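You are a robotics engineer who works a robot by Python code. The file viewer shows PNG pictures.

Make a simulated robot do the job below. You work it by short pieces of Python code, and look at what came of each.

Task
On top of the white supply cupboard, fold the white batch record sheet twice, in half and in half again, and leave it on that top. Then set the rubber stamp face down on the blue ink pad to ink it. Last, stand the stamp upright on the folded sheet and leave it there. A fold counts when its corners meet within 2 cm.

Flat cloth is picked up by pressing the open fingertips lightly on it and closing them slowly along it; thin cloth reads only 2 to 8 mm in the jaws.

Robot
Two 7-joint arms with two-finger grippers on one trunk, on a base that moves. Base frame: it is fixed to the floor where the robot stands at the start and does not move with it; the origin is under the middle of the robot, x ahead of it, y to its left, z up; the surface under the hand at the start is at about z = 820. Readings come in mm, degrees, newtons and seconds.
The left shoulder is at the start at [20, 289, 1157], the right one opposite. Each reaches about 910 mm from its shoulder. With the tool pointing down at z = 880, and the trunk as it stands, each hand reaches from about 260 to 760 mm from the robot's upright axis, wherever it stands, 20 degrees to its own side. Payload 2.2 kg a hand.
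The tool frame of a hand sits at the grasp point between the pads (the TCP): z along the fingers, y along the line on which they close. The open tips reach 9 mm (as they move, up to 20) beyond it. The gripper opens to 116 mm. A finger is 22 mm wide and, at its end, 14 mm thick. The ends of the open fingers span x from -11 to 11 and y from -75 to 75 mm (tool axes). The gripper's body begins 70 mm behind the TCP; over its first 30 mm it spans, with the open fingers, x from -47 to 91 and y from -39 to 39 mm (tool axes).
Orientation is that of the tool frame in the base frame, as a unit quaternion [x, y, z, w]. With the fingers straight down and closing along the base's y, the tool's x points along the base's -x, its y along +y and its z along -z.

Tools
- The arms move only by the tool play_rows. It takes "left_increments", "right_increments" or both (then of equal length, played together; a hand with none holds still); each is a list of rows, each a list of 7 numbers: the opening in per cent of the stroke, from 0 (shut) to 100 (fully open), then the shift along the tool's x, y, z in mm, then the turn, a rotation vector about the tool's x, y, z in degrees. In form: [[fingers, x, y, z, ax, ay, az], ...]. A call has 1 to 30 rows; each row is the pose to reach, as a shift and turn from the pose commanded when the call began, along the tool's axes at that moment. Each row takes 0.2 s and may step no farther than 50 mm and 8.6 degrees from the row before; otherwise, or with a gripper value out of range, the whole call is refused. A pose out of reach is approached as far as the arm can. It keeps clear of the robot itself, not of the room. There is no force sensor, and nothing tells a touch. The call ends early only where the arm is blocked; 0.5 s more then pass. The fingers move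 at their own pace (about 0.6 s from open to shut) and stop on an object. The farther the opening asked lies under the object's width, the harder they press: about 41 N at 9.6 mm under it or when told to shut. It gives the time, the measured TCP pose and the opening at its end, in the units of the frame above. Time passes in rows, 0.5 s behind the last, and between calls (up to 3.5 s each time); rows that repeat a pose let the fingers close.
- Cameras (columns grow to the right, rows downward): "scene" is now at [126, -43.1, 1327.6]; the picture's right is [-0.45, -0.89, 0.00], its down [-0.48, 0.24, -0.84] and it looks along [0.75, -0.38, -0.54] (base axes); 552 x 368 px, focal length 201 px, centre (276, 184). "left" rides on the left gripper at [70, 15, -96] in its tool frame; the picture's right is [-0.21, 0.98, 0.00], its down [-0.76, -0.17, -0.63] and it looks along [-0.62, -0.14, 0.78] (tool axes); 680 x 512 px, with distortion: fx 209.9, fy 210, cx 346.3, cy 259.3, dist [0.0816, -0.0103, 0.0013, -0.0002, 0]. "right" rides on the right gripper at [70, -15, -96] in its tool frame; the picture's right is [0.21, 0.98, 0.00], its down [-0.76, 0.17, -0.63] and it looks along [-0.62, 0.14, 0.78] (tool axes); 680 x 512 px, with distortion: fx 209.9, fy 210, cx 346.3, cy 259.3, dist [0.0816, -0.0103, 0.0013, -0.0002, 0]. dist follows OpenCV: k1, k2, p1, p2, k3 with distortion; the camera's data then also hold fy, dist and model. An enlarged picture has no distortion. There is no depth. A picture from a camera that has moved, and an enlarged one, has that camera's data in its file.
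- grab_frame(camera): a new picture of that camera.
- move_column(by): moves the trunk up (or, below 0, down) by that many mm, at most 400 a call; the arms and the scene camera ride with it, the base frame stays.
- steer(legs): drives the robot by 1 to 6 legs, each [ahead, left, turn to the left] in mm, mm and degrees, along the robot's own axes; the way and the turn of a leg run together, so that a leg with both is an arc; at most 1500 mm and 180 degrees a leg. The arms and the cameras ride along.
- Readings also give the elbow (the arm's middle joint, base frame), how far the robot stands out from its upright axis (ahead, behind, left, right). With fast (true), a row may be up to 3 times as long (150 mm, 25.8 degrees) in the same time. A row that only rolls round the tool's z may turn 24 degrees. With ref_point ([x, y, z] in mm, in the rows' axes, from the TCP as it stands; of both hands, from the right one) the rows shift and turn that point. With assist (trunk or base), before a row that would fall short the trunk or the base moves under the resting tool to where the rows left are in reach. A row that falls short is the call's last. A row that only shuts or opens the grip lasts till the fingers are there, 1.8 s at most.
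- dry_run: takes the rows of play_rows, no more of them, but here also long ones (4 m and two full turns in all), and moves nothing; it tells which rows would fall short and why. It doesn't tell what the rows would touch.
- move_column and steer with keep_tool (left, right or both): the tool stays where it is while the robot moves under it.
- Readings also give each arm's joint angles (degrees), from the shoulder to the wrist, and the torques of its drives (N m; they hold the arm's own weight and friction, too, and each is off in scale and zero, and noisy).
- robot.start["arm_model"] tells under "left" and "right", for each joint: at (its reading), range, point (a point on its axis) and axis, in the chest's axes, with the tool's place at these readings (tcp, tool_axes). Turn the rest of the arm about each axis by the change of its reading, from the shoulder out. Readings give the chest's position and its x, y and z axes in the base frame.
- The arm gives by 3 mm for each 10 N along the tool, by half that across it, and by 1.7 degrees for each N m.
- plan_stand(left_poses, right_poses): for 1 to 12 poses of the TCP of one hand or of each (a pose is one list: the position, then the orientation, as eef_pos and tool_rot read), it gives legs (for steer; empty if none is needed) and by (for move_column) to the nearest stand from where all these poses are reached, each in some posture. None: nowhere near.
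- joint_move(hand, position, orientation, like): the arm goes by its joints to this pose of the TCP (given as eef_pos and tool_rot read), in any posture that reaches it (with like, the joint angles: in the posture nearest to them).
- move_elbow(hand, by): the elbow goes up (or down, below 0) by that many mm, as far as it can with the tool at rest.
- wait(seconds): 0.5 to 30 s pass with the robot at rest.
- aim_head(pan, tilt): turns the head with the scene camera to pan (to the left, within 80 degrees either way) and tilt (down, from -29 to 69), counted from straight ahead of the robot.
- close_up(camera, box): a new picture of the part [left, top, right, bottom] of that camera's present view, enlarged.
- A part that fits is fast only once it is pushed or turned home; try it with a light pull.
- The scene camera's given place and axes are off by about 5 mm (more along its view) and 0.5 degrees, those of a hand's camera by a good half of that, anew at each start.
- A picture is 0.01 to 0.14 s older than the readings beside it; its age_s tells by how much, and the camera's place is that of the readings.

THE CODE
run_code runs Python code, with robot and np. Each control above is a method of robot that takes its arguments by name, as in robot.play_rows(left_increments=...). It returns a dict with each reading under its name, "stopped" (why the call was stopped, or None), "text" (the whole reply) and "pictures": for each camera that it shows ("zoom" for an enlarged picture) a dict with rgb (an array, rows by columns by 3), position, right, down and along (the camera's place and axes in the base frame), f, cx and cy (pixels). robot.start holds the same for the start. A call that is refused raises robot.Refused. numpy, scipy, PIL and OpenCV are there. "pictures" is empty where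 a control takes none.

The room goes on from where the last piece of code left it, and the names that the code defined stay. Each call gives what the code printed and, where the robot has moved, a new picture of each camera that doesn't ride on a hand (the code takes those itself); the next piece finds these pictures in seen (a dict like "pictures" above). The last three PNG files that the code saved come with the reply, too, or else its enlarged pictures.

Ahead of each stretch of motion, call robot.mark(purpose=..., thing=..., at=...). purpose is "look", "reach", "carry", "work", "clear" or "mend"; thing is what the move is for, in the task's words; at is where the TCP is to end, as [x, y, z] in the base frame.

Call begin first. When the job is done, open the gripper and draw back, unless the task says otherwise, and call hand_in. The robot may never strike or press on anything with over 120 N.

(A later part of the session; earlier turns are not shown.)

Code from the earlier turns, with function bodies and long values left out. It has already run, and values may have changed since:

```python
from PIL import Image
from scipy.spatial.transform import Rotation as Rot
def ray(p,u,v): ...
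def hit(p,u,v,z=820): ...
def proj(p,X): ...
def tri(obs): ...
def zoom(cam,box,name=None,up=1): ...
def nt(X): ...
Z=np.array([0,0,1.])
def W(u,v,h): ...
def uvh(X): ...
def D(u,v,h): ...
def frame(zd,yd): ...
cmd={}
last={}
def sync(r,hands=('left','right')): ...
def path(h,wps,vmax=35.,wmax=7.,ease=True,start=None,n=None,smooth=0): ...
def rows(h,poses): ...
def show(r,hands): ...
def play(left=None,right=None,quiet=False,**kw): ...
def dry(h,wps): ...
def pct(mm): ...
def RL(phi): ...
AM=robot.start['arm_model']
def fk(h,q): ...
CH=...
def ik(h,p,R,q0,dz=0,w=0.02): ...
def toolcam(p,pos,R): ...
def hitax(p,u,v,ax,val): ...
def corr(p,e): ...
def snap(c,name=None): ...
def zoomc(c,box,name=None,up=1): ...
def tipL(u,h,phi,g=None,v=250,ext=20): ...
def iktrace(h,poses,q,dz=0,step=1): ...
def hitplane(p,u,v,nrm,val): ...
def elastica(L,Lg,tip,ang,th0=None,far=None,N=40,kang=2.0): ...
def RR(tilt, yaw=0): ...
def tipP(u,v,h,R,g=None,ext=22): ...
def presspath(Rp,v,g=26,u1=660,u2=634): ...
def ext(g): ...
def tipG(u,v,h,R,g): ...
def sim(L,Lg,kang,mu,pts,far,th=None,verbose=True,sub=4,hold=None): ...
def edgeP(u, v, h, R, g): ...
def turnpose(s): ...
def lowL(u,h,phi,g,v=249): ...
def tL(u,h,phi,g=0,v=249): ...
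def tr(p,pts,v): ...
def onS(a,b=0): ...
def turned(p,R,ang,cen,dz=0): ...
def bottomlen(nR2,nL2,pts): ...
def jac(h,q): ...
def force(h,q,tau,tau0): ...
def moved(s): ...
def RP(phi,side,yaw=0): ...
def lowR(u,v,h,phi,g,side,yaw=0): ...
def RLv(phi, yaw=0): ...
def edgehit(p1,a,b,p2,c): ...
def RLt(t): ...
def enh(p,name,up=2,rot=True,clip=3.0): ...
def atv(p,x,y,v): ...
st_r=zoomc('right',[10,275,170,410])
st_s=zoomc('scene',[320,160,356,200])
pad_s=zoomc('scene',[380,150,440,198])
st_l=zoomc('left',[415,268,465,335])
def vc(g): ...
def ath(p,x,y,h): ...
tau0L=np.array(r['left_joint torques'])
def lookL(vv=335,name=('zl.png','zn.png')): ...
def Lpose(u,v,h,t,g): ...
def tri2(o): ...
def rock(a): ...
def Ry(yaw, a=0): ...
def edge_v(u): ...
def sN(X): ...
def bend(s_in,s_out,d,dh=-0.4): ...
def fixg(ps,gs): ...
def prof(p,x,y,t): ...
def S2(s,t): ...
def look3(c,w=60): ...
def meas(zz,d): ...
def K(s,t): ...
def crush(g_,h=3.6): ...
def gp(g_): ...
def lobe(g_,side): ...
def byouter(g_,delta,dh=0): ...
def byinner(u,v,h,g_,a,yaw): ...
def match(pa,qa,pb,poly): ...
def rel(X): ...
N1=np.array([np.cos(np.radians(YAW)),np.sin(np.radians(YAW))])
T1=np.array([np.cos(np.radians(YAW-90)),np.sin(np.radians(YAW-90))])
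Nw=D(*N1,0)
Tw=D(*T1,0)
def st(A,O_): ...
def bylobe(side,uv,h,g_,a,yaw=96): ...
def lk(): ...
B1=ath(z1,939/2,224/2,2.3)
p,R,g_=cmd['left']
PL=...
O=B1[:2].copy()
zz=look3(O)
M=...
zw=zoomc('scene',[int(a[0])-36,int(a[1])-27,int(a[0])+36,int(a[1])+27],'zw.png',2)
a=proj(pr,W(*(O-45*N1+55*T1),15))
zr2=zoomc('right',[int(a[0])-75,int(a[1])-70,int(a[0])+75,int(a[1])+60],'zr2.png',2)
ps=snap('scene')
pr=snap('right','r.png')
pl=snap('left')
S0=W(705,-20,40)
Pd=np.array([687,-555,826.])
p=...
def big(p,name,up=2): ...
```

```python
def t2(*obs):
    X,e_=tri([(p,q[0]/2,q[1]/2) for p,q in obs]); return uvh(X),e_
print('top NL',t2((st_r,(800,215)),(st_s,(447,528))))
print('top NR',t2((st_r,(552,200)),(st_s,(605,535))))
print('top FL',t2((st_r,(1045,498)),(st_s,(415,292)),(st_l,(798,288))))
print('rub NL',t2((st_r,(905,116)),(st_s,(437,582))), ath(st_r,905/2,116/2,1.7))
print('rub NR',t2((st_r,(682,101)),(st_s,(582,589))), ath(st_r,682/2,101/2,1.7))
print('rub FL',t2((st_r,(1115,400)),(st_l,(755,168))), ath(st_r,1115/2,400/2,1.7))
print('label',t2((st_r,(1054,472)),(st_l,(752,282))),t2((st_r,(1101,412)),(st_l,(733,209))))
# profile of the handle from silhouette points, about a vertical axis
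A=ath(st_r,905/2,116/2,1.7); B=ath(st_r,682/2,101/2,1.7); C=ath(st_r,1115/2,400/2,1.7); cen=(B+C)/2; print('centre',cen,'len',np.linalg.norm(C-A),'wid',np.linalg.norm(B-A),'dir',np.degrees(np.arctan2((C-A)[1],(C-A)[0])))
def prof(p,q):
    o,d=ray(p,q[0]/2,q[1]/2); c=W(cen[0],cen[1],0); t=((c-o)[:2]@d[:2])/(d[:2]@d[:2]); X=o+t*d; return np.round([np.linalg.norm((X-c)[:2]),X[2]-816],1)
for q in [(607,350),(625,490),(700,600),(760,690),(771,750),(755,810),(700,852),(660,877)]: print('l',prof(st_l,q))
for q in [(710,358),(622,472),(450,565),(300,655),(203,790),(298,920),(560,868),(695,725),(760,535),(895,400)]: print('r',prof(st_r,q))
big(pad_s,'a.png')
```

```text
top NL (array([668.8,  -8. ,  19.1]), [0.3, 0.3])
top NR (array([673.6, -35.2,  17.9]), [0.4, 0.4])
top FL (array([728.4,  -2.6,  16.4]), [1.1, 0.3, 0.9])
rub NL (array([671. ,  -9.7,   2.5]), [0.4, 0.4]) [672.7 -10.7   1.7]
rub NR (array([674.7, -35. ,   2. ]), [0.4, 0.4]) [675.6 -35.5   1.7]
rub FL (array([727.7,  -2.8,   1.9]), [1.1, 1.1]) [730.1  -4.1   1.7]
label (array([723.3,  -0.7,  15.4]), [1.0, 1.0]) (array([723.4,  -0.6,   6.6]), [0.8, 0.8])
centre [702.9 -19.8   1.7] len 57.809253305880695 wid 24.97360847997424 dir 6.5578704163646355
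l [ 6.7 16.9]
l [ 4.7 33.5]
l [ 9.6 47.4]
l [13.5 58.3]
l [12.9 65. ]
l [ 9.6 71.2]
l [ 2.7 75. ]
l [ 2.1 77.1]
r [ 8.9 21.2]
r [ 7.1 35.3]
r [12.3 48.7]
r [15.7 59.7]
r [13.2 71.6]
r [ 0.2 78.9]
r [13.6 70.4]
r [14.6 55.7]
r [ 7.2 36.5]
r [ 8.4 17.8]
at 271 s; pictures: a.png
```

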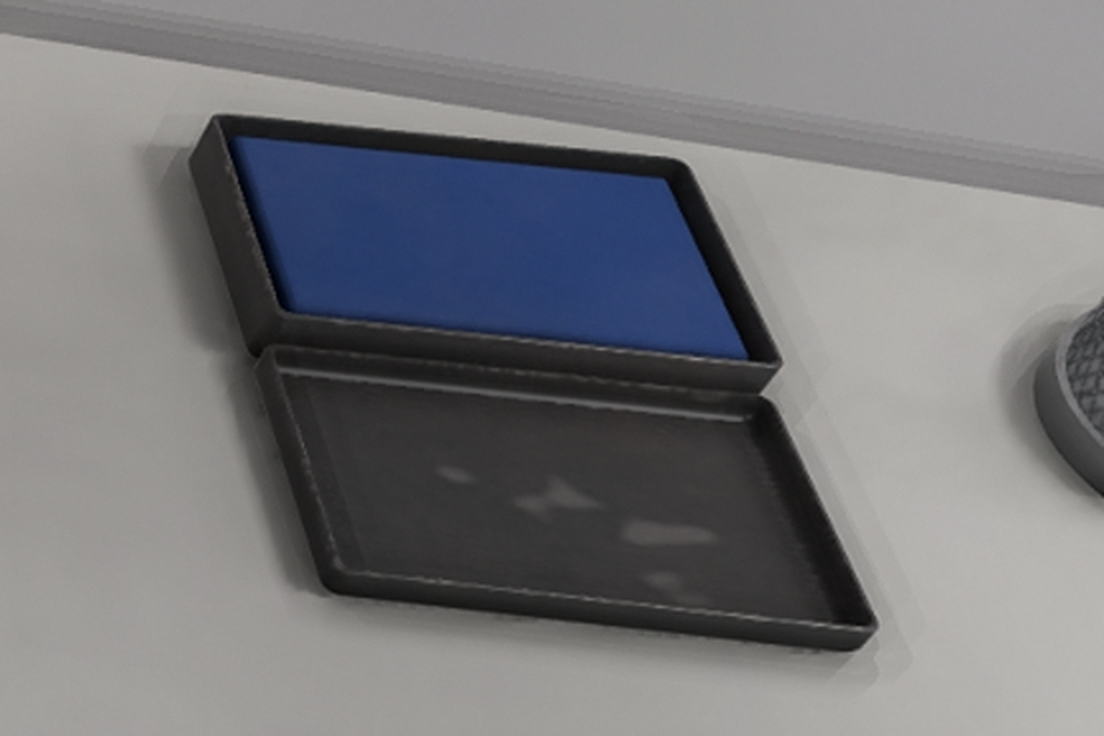

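```python
def RLty(t,yaw=0): return Rot.from_rotvec([0,0,np.radians(yaw)])*RLt(t)
r=last['r']; qL=np.array(r['left_joint angles']); qR=np.array(r['right_joint angles'])
print(AM['left']['range'],AM['right']['range'],CH[0])
Rh=RLty(28,4)
PL=path('left',[edgeP(575,290,60,Rh,26)],wmax=8)
print(len(PL)); q=iktrace('left',PL,qL,step=3)
q=iktrace('left',[edgeP(572,240,4,Rh,26)],q)
print(robot.dry_run(left_increments=rows('left',PL))['text'])
# right hand
for psi,tilt in [(30,30),(45,30),(60,30),(30,40),(45,40)]:
    print('psi',psi,'tilt',tilt)
    Rg=RR(tilt,6.5+psi); q,e,el=ik('right',W(702,-19.5,58),Rg,qR); print(' grip',q,round(e,1),el)
    for yw in (-20,-5,10):
        q2,e,el=ik('right',W(841,-269,68),RR(tilt,yw),q); print(' pad',yw,'stamp dir',yw-psi,q2,round(e,1),el)
    q3,e,el=ik('right',W(610,207,62),RR(tilt,3+psi),q); print(' sheet',q3,round(e,1),el)
```

```text
[[-66.0, 170.0], [-23.0, 147.0], [-147.0, 147.0], [2.0, 144.0], [-164.0, 164.0], [-115.0, 115.0], [-172.0, 172.0]] [[-66.0, 170.0], [-23.0, 147.0], [-147.0, 147.0], [2.0, 144.0], [-164.0, 164.0], [-115.0, 115.0], [-172.0, 172.0]] [ 128.8   26.3 1156.2]
14
0 [128.1  -2.8  23.1  98.6 -27.7 -33.2  38.8] 0.0 [ 381.2  384.  1358.5]
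3 [128.3   5.   25.  104.4 -37.7 -26.4  23.3] 0.0 [ 373.5  432.  1360.5]
6 [126.4  15.6  28.3 108.  -47.6 -23.9   4.2] 0.0 [ 362.4  496.3 1345.4]
9 [121.5  28.2  35.2 108.6 -53.5 -27.9 -20.1] 0.0 [ 344.1  566.6 1307.2]
12 [114.4  38.3  44.4 106.6 -53.4 -35.9 -47.7] 0.0 [ 323.7  616.6 1260.4]
13 [113.3  39.4  45.8 106.2 -53.1 -37.2 -51.7] 0.0 [ 321.2  621.5 1254.1]
0 [107.5  30.5  43.9 104.1 -56.1 -28.  -46.3] 0.0 [ 364.6  579.6 1233.5]
every row is in reach
psi 30 tilt 30
 grip [ 111.6   22.8   42.2   99.7 -104.9  -27.3   56. ] 0.0 [ 506.6 -273.9 1261.9]
 pad -20 stamp dir -50 [107.5  30.1  38.5  72.2 -92.4 -42.2  72.7] 0.0 [ 502.3 -318.8 1231.6]
 pad -5 stamp dir -35 [106.9  34.5  41.1  73.5 -90.  -36.6  53.7] 0.0 [ 493.8 -344.2 1225.5]
 pad 10 stamp dir -20 [103.6  39.4  48.2  72.3 -83.5 -35.1  28.6] 0.0 [ 485.3 -369.5 1206.5]
 sheet [ 108.1   -6.1   53.4   91.8 -107.1  -41.9   82.7] 0.0 [ 497.6  -87.4 1251. ]
psi 45 tilt 30
 grip [107.   28.1  48.6  96.6 -89.3 -27.4  21.6] 0.0 [ 506.6 -303.4 1234.3]
 pad -20 stamp dir -65 [107.5  30.1  38.6  72.2 -92.5 -42.3  72.7] 0.0 [ 502.3 -319.  1231.3]
 pad -5 stamp dir -50 [107.2  34.3  40.6  73.5 -89.5 -36.3  53.7] 0.0 [ 494.  -343.1 1226.7]
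 pad 10 stamp dir -35 [104.7  38.6  45.8  72.3 -81.5 -33.8  28.3] 0.0 [ 486.3 -365.8 1211.9]
 sheet [ 103.7   -0.2   57.9   92.1 -106.3  -38.9   61.6] 0.0 [ 513.1 -121.6 1227.4]
psi 60 tilt 30
 grip [ 97.8  33.4  62.   91.9 -78.3 -36.5 -10. ] 0.0 [ 505.2 -330.1 1186. ]
 pad -20 stamp dir -80 [ 101.    35.4   53.2   72.2 -102.2  -50.4   71.2] 0.0 [ 498.1 -344.6 1198.1]
 pad -5 stamp dir -65 [101.1  38.9  53.7  73.5 -98.1 -43.5  53. ] 0.0 [ 489.2 -364.5 1196.6]
 pad 10 stamp dir -50 [101.1  40.9  53.3  72.3 -87.1 -37.7  28.9] 0.0 [ 483.2 -376.3 1195.2]
 sheet [  97.     5.4   65.5   90.3 -100.4  -39.8   34.3] 0.0 [ 524.5 -153.7 1188.9]
psi 30 tilt 40
 grip [ 102.9   32.    52.4  104.7 -131.7  -31.9   69.7] 0.0 [ 504.1 -324.9 1210.3]
 pad -20 stamp dir -50 [ 100.8   37.2   52.1   79.4 -121.   -49.4   87.4] 0.0 [ 493.6 -355.5 1195.7]
 pad -5 stamp dir -35 [ 102.1   41.2   50.6   81.1 -118.8  -38.    72.4] 0.0 [ 481.7 -378.4 1198.4]
 pad 10 stamp dir -20 [ 102.    44.2   50.5   79.6 -106.7  -27.7   47.2] 0.0 [ 472.2 -395.2 1195.4]
 sheet [  97.3    1.2   63.    97.6 -132.1  -53.6   90.6] 0.0 [ 520.  -128.2 1189.7]
psi 45 tilt 40
 grip [ 108.5   29.5   42.9  100.7 -113.8  -14.4   45. ] 0.0 [ 502.1 -313.9 1239.4]
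 pad -20 stamp dir -65 [ 106.1   33.2   41.5   79.4 -116.7  -43.8   91.6] 0.0 [ 497.8 -335.9 1222.5]
 pad -5 stamp dir -50 [ 106.3   38.1   42.3   81.1 -116.7  -33.7   76.2] 0.0 [ 485.9 -364.1 1218.9]
 pad 10 stamp dir -35 [ 107.5   40.1   39.4   79.6 -103.2  -21.6   51. ] 0.0 [ 478.6 -376.8 1221.6]
 sheet [  99.3    4.3   60.3   98.  -130.   -39.8   77. ] 0.0 [ 522.5 -148.6 1200.8]
at 271 s; pictures: scene
```

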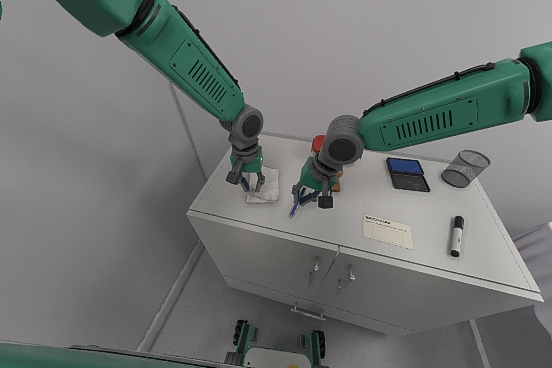

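```python
ps=snap('scene'); a=proj(ps,W(640,240,15)); 
za=zoomc('scene',[int(a[0])-20,int(a[1])-17,int(a[0])+25,int(a[1])+15],'a.png',2); enh(za,'a.png')
pl=snap('left'); 
zb=zoomc('left',[300,230,420,370],'b.png',2); enh(zb,'b.png')
pr=snap('right','r.png'); 
zc=zoomc('right',[400,225,490,345],'c.png',2); enh(zc,'c.png')
```

```text
at 271 s; pictures: b.png, r.png, c.png
```

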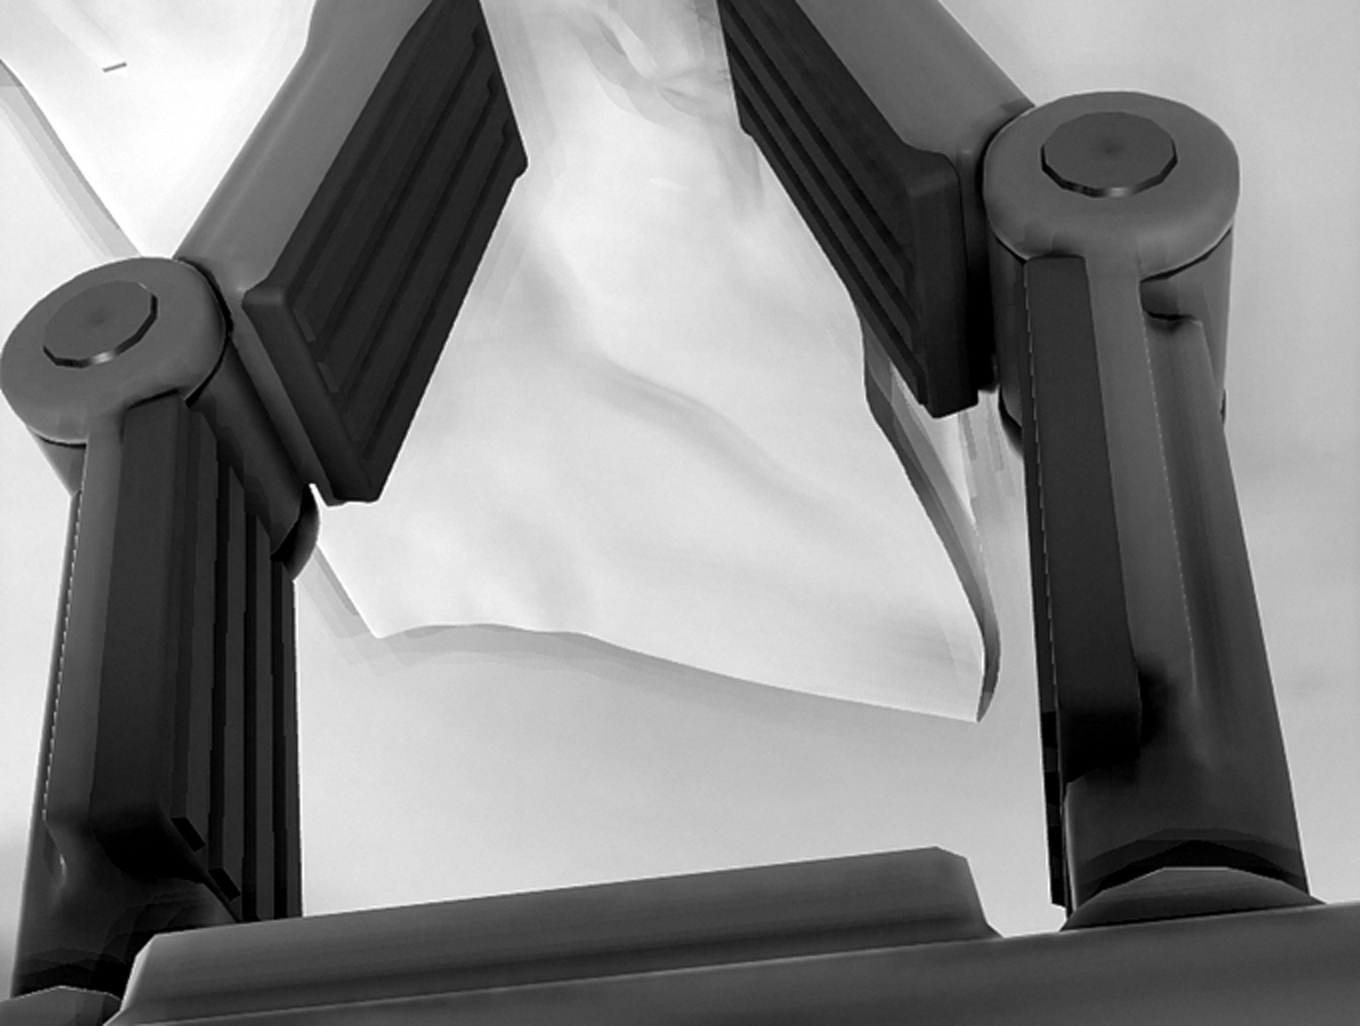

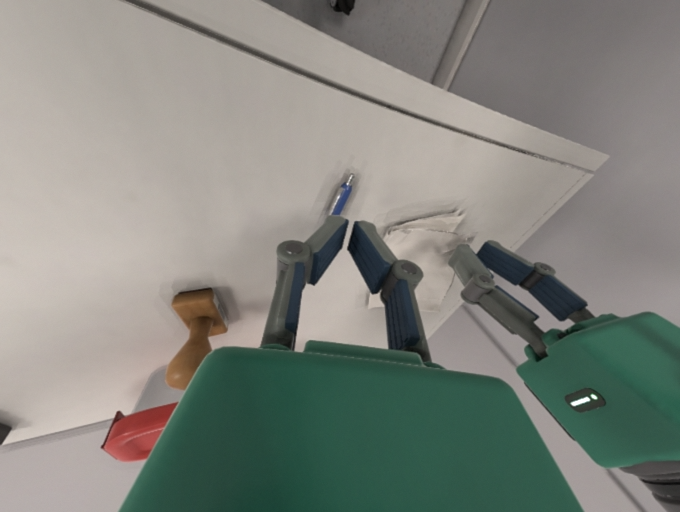

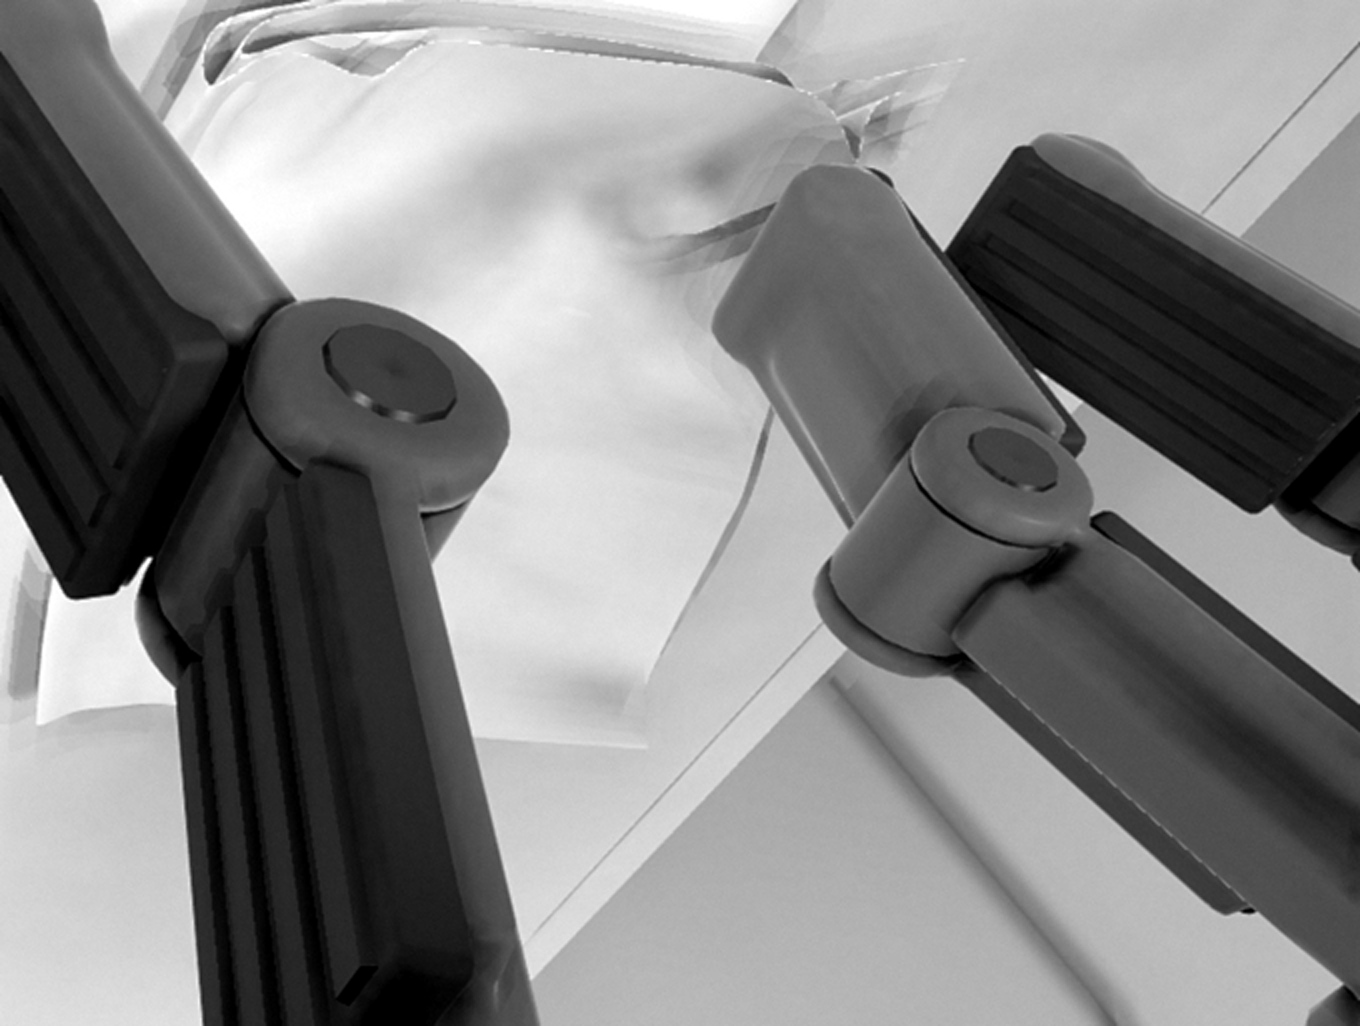

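```python
O3=M['L1']
def rel(X): d=X-O3; return np.round([d@Nw,d@Tw,uvh(X)[2]],1)
def t3(*obs):
    X,e_=tri([(p,q[0]/2,q[1]/2) for p,q in obs]); return rel(X),e_
print('far open corner',t3((zb,(978,722)),(zc,(648,748))))
print('far nose corner',t3((zb,(378,638)),(zc,(36,724)),(zw,(735,167))))
polyR=[(775,400),(765,440),(745,500),(715,560),(680,625),(650,680),(648,748)]
for q in [(860,325),(868,400),(900,465),(935,530),(965,590),(985,650)]:
    b=match(zb,q,zc,polyR); print('L4 open edge',rel(b[1]),round(b[0],1))
polyS=[(345,215),(349,260),(342,300),(340,390)]
for q in [(860,325),(868,400),(900,465)]:
    b=match(zb,q,zw,polyS); print('L4 open edge (scene)',rel(b[1]),round(b[0],1))
# near edges
zl,zs,zr=zz
polyr=[(351,444),(410,418),(495,437),(545,407),(650,412),(750,425),(850,440),(900,465),(915,500)]
polys=[(858,535),(810,553),(745,527),(700,540),(640,530),(560,510),(490,487),(450,465),(437,440)]
for q in [(230,686),(300,701),(370,650),(450,645),(550,641),(650,637),(750,644),(805,660)]:
    b=match(zl,q,zs,polys); c=match(zl,q,zr,polyr); print('L4 near',rel(b[1]),round(b[0],1),rel(c[1]),round(c[0],1))
polys=[(830,575),(740,582),(600,588),(480,582),(390,574),(320,590)]
for q in [(350,602),(480,557),(600,517),(750,478),(880,449)]:
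    b=match(zl,q,zs,polys); print('L2 near',rel(b[1]),round(b[0],1))
```

```text
far open corner (array([  8.3, 139.2,  48.3]), [0.2, 0.2])
far nose corner (array([-85.2, 153.9,  11.6]), [1.3, 0.6, 1.6])
L4 open edge [ 0.3 70.9 41. ] 0.0
L4 open edge [-0.  80.3 43.6] 0.0
L4 open edge [ 2.6 92.8 43. ] 0.2
L4 open edge [  5.9 106.8  41.9] 0.2
L4 open edge [  8.9 120.9  40.8] 0.2
L4 open edge [ 10.8 133.2  41.4] 0.4
L4 open edge (scene) [ 0.4 75.4 36.1] 0.2
L4 open edge (scene) [ 0.  84.1 39.8] 0.2
L4 open edge (scene) [ 2.8 96.1 40. ] 0.2
L4 near [-89.1  16.9  11.1] 0.0 [-80.3   9.9  27.1] 0.0
L4 near [-88.3  25.8  -0.7] 0.2 [-83.   20.9   9.7] 0.2
L4 near [-69.2  13.1  17.5] 0.2 [-50.1  -5.5  60.5] 0.0
L4 near [-62.1  15.8  14.1] 0.0 [-61.7  15.3  15.3] 0.0
L4 near [-51.9  18.1  13.1] 0.2 [-52.2  18.5  12. ] 0.0
L4 near [-39.9  17.3  18.2] 0.0 [-42.   21.1  10. ] 0.0
L4 near [-23.9   4.4  51. ] 0.0 [-33.8  30.2  -2.7] 0.0
L4 near [-25.3  24.6  15.1] 0.0 [-30.7  42.5 -20.5] 0.2
L2 near [-75.   13.    4.6] 0.4
L2 near [-58.7  10.6   5.1] 0.0
L2 near [-44.7   9.    5. ] 0.4
L2 near [-27.5   7.3   6.9] 0.2
L2 near [-13.6   6.3   8.9] 0.0
at 271 s; pictures: none, as the robot has not moved
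```

```python
zn=zoomc('right',[372,218,412,248],'zn.png',2); enh(zn,'zn.png')
a=proj(ps,M['nose']); zn2=zoomc('scene',[int(a[0])-12,int(a[1])-7,int(a[0])+6,int(a[1])+7],'zn2.png',2); enh(zn2,'zn2.png')
NA=np.array([594.5,151.5]); NB=uvh(O3-85.2*Nw+153.9*Tw)[:2]; dn=(NB-NA)/np.linalg.norm(NB-NA); nn=np.array([-dn[1],dn[0]]); print(NB,np.degrees(np.arctan2(dn[1],dn[0])),np.linalg.norm(NB-NA))
```

```text
[732.5 176.9] 10.436425631511591 140.27458769007694
at 271 s; pictures: zn.png, zn2.png
```

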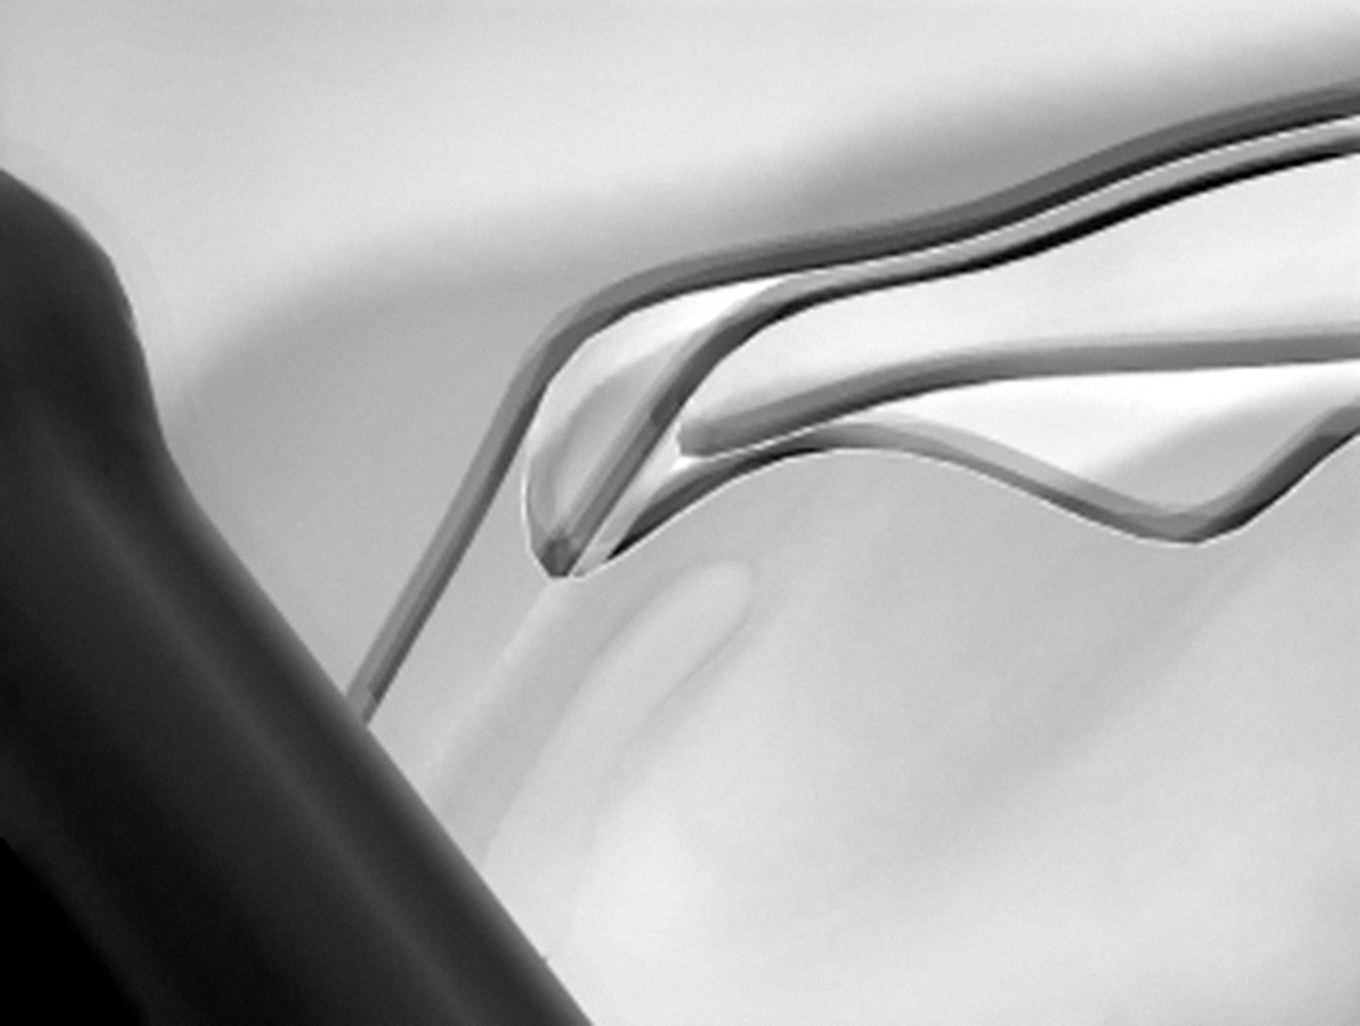

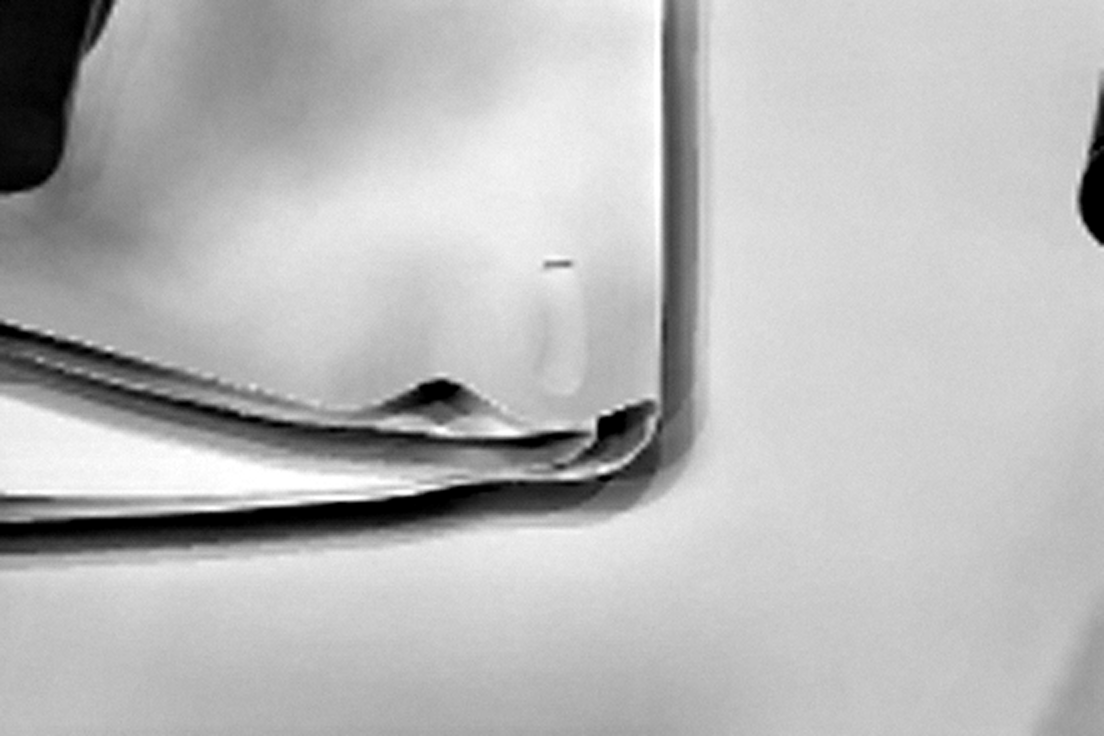

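```python
N0=np.array([np.cos(np.radians(100)),np.sin(np.radians(100))]); T0=np.array([np.cos(np.radians(10)),np.sin(np.radians(10))])
pr=snap('right'); a=proj(pr,W(*(np.array([572.,268.])-30*N0+25*T0),15))
zo=zoomc('right',[int(a[0])-90,int(a[1])-60,min(679,int(a[0])+90),int(a[1])+75],'zo.png',2)
C4=W(577.8,256,34.6); NS=W(607.3,163.2,20.9)
for h in (10,20,30,40,50):
    X=hit(zo,742/2,985/2,816+h); print(h,uvh(X),'to L4 corner %.1f'%np.linalg.norm(X-C4),'to nose near end %.1f'%np.linalg.norm(X-NS))
F=O3+8.3*Nw+139.2*Tw+(48.3-2.7)*Z
print('now',np.linalg.norm(F-M['L4']),np.linalg.norm(F-M['nose']),np.linalg.norm(F-(O3-85.2*Nw+153.9*Tw+9*Z)),proj(zo,F)*2)
```

```text
10 [766.4 371.6  10. ] to L4 corner 222.6 to nose near end 262.4
20 [749.1 350.5  20. ] to L4 corner 196.2 to nose near end 234.9
30 [731.9 329.4  30. ] to L4 corner 170.7 to nose near end 207.9
40 [714.6 308.3  40. ] to L4 corner 146.6 to nose near end 181.5
50 [697.4 287.2  50. ] to L4 corner 124.6 to nose near end 156.0
now 129.84673975995648 165.1797804724314 101.47856916610523 [ 631.4 1024.8]
at 271 s; pictures: zo.png
```

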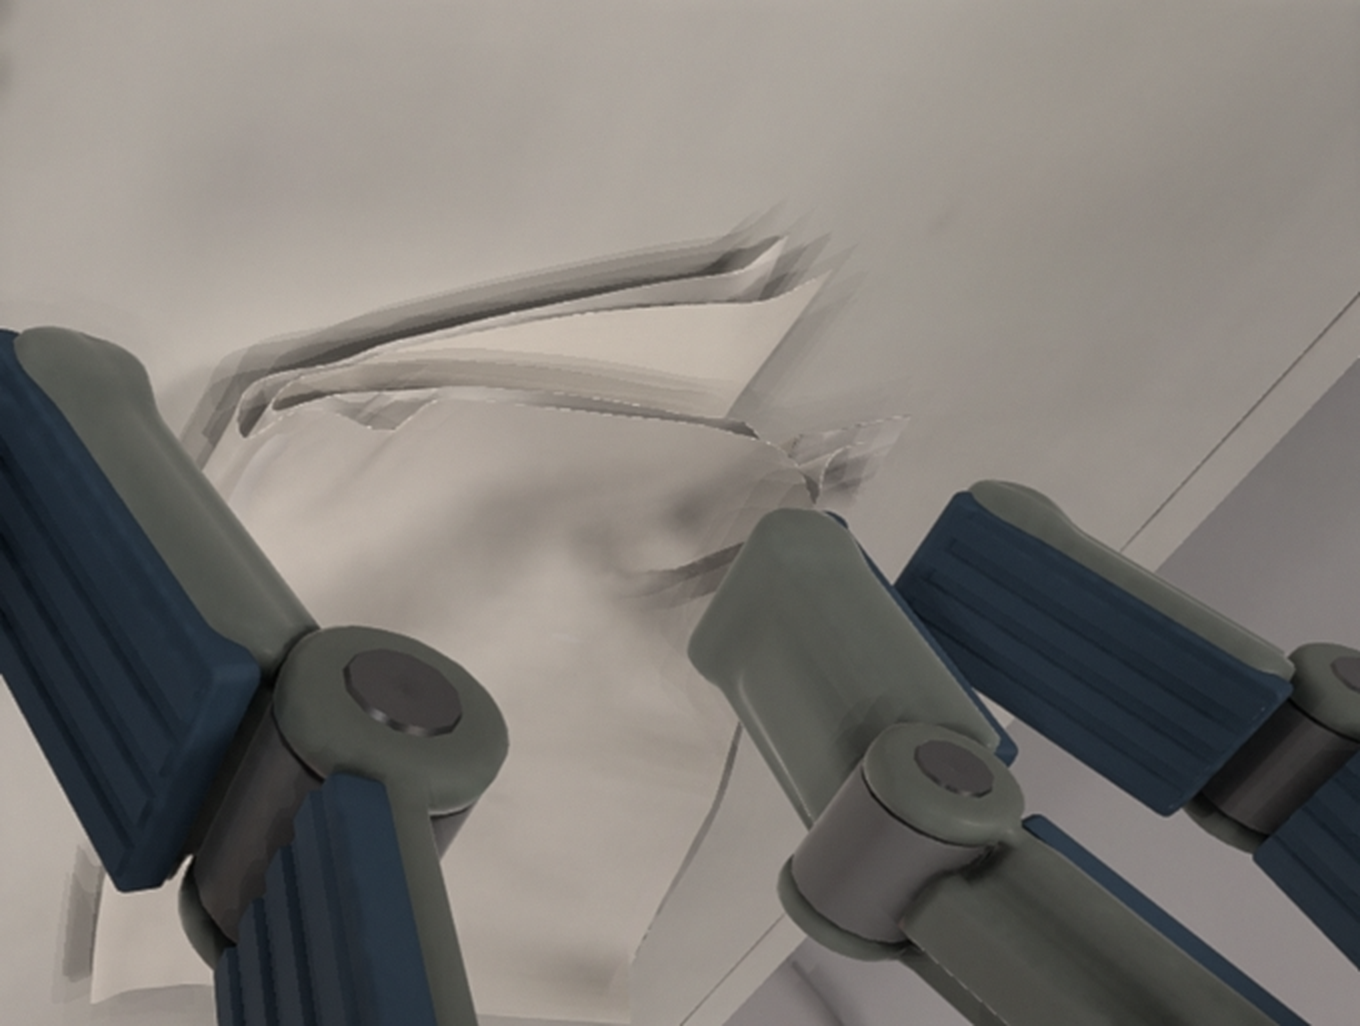

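```python
p0=cmd['left']
PL=path('left',[(p0[0]+D(0,14,12),Ry(84,4),20),edgeP(571,278,52,Rh,26)],wmax=8,smooth=1)
print(len(PL),robot.dry_run(left_increments=rows('left',PL))['text'])
robot.mark(purpose='reach',thing='batch record sheet',at=[float(x) for x in PL[-1][0]])
r=play(left=PL)
pl=snap('left','l.png')
a=proj(pl,W(565,245,0)); b=proj(pl,W(725,275,45)); print(a,b,uvh(pl['position']))
```

```text
14 every row is in reach
left uvh [568.8 275.7  73. ] err [-2.2 -2.1 -1.9] rot err 0.3 gap 27.7 elbow nt [ 332.5  615.  1261.6] q [111.7, 37.7, 45.0, 107.6, -55.9, -33.5, -48.4] tau [24.86, -1.99, 3.76, -1.17, 0.13, 0.51, -0.17]
chest [130.6, 27.0, 1168.7] stopped None
[338.5 191.9] [635.  167.3] [576.6 387.3 122.6]
at 275 s; pictures: scene, l.png
```

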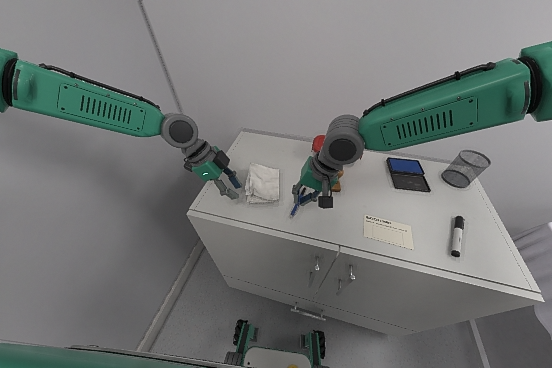

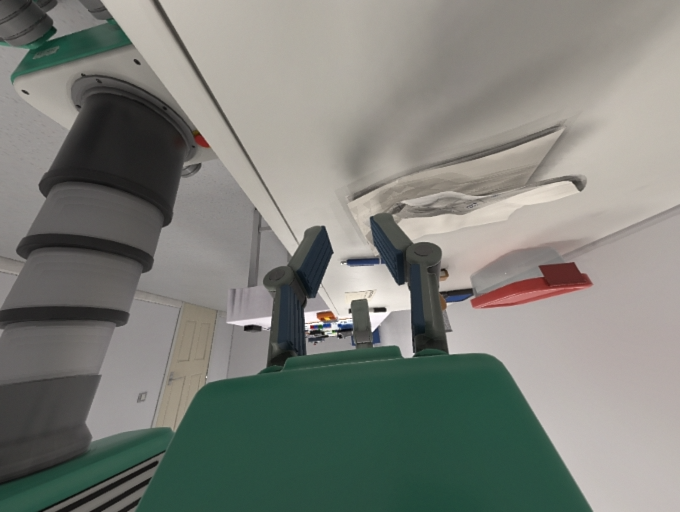

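```python
za=zoomc('left',[335,95,605,270],'a.png',2)
ps=snap('scene'); a=proj(ps,W(655,215,15))
zs=zoomc('scene',[int(a[0])-33,int(a[1])-22,int(a[0])+33,int(a[1])+26],'b.png',2); enh(zs,'b.png')
zf=zoomc('left',[500,105,605,215],'c.png',2); enh(zf,'c.png')
```

```text
at 275 s; pictures: a.png, b.png, c.png
```

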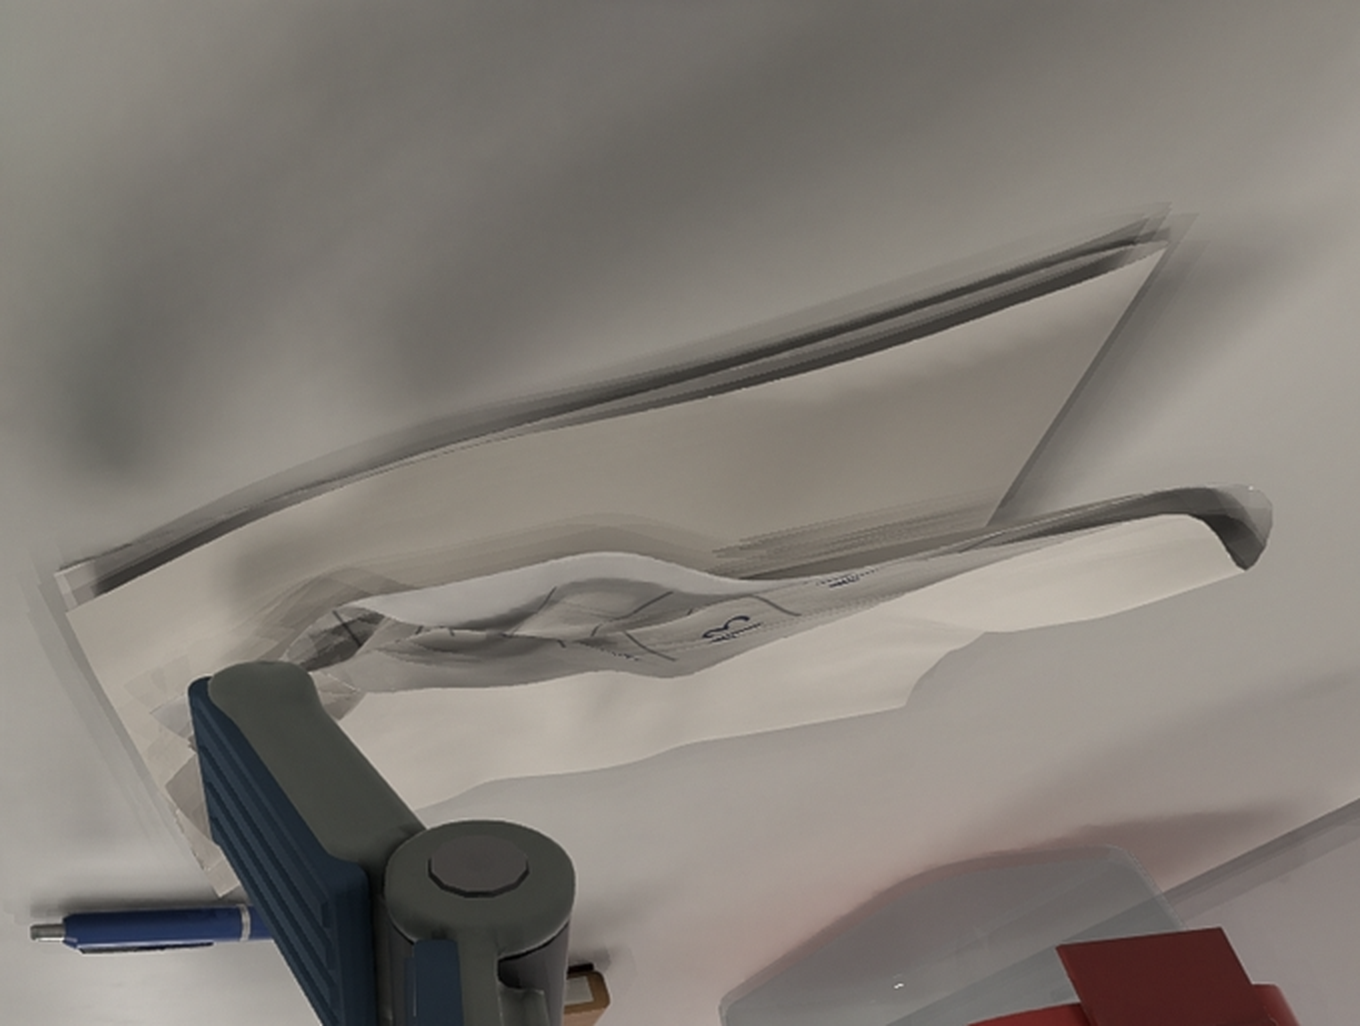

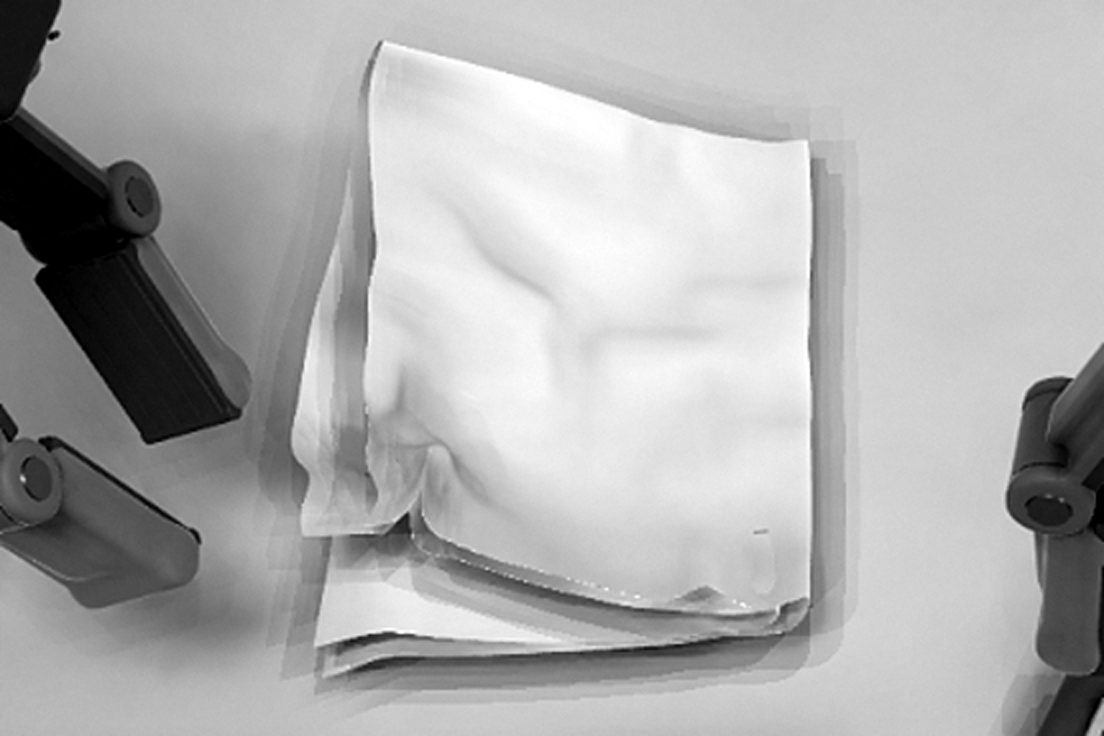

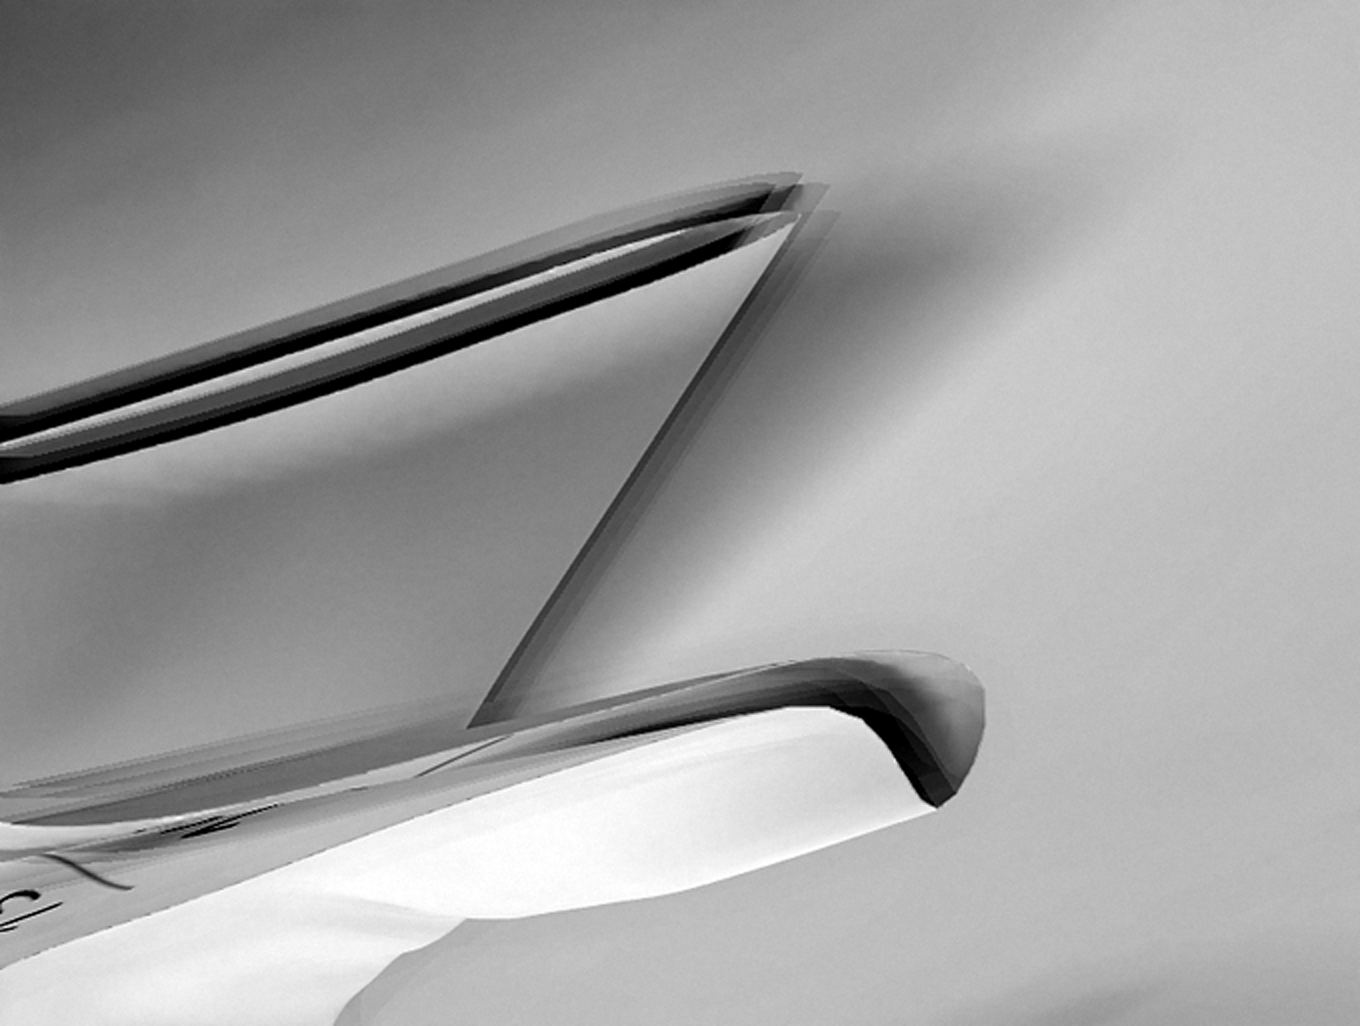

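```python
print('bottom crease end',rel(hit(zf,800/2,215/2,816+4)),rel(hit(zf,800/2,215/2,816+6)))
print('top crease end',t3((zf,(937,806)),(zs,(382,42)),(zb,(978,722))))
print('L1',rel(hit(za,55/2,573/2,816+2.5)))
print('nose far',t3((za,(905,706)),(zs,(808,141))))
for q in [(808,141),(810,250),(809,350),(810,480),(810,597)]: print('nose',ath(zs,q[0]/2,q[1]/2,13))
def holdL(uv,h,g_=26,tilt=28,yaw=6,rock=3):
    R=RLty(tilt,yaw); R=Rot.from_rotvec(np.radians(rock)*D(-np.sin(np.radians(yaw)),np.cos(np.radians(yaw)),0))*R
    return (W(uv[0]+1.3,uv[1]+2,h)-R.apply([11,gp(g_)/2+5.5,ext(g_)]),R,g_)
O=uvh(M['L1'])[:2]
p,R,g_=holdL(O+2.5*N1+19*T1,3)
for sg in (1,-1): print(sg,uvh(p+R.apply([11,sg*(gp(g_)/2+5.5),ext(g_)])),uvh(p+R.apply([-11,sg*(gp(g_)/2+5.5),ext(g_)])))
print('cam',uvh(p+R.apply([70,15,-96])))
```

```text
bottom crease end [ 10.9 145.4   4. ] [ 13.1 143.3   6. ]
top crease end (array([  7.3, 136.3,  49.5]), [0.3, 0.9, 1.0])
L1 [-4.2 -1.   2.5]
nose far (array([-86.4, 151.5,  12.9]), [0.3, 0.3])
nose [729.6 175.4  13. ]
nose [695.5 168.6  13. ]
nose [665.9 163.5  13. ]
nose [630.1 156.7  13. ]
nose [600.  151.2  13. ]
1 [590.4 252.    3. ] [593.  232.8  13.3]
-1 [551.  247.9   5.1] [553.6 228.6  15.4]
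cam [578.4 357.9  77.9]
at 275 s; pictures: none, as the robot has not moved
```

```python
Rn=RR(15,100)
def pressR(uv,h,R=Rn,g_=0): return (W(uv[0],uv[1],h)-R.apply([11,0,ext(g_)]),R,g_)
PL=path('left',[holdL(O-1.5*N1+21*T1,48)],vmax=14,wmax=5)
PL+=path('left',[holdL(O+0.5*N1+20.5*T1,24),holdL(O+2.5*N1+19*T1,2.5)],vmax=9,start=PL[-1])
PR=path('right',[pressR(np.array([606,148.]),45)],wmax=8)
print(len(PL),len(PR))
qR=np.array(last['r']['right_joint angles'])
q=iktrace('right',PR,qR,step=4)
q=iktrace('right',[pressR(np.array([725,176.]),0),pressR(np.array([725,176.]),22)],q)
n=max(len(PL),len(PR)); PL+=[PL[-1]]*(n-len(PL)); PR+=[PR[-1]]*(n-len(PR))
print(robot.dry_run(left_increments=rows('left',PL),right_increments=rows('right',PR))['text'])
```

```text
11 14
0 [109.2  16.9  56.4 103.5 -72.5 -42.   76.2] 0.0 [ 514.  -231.2 1257.8]
4 [104.1  14.8  61.5  97.2 -72.5 -47.3  43.2] 0.0 [ 521.7 -215.7 1230. ]
8 [ 99.7  11.6  65.8  90.1 -73.  -52.6   9.5] 0.0 [ 525.9 -193.1 1205.5]
12 [ 96.3   7.7  69.   83.2 -74.  -57.1 -22.7] 0.0 [ 526.3 -167.5 1186.2]
13 [ 96.    7.2  69.3  82.4 -74.2 -57.5 -26. ] 0.0 [ 526.2 -164.7 1184.3]
0 [ 83.4 -10.5  74.2  32.8 -68.4 -67.9 -56.4] 0.0 [ 494.5  -55.4 1108.3]
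1 [ 85.7  -9.3  74.6  35.5 -68.  -69.  -54.7] 0.0 [ 499.1  -61.8 1122.2]
every row is in reach
at 275 s; pictures: scene
```

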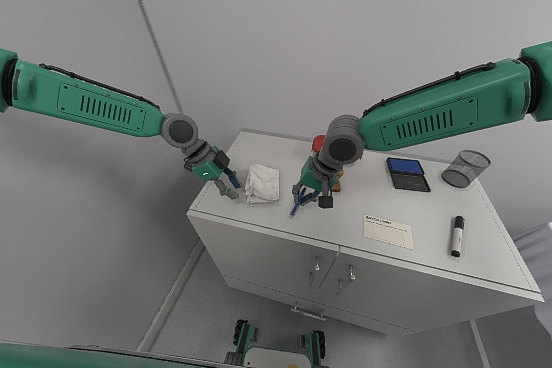

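```python
robot.mark(purpose='work',thing='batch record sheet',at=[float(x) for x in PR[-1][0]])
r=play(left=PL,right=PR)
print(force('left',r['left_joint angles'],r['left_joint torques'],tau0L))
def lk2():
    pl=snap('left'); a=proj(pl,W(*(O-15*T1),0)); b=proj(pl,W(*(O+165*T1+15*N1),10))
    za=zoomc('left',[int(a[0]),max(0,int(b[1])-35),min(679,int(b[0])+10),int(a[1])+60],'a.png',2)
    ps=snap('scene'); a=proj(ps,W(655,215,15))
    zs=zoomc('scene',[int(a[0])-33,int(a[1])-22,int(a[0])+33,int(a[1])+26],'b.png',2); enh(zs,'b.png')
    pr=snap('right','c.png')
    return za,zs,pr
za,zs,pr=lk2()
```

```text
left uvh [572.3 248.5  28.1] err [ 0.3 -1.3  1.7] rot err 0.5 gap 28.5 elbow nt [ 361.6  589.  1234.6] q [105.8, 32.2, 45.1, 103.7, -56.1, -29.7, -45.2] tau [21.45, -0.26, 2.31, 0.39, 0.17, -0.47, -0.22]
right uvh [603.8 155.8  63.5] err [-1.1  1.6 -0.6] rot err 0.3 gap 0.0 elbow nt [ 525.6 -162.3 1194. ] q [95.8, 7.1, 68.6, 83.2, -74.8, -56.6, -25.0] tau [22.0, 1.82, 9.26, -1.28, 0.03, 0.39, 0.06]
chest [131.0, 28.0, 1166.3] stopped None
[ 3.6 -2.7  0.1]
at 278 s; pictures: scene, a.png, b.png, c.png
```

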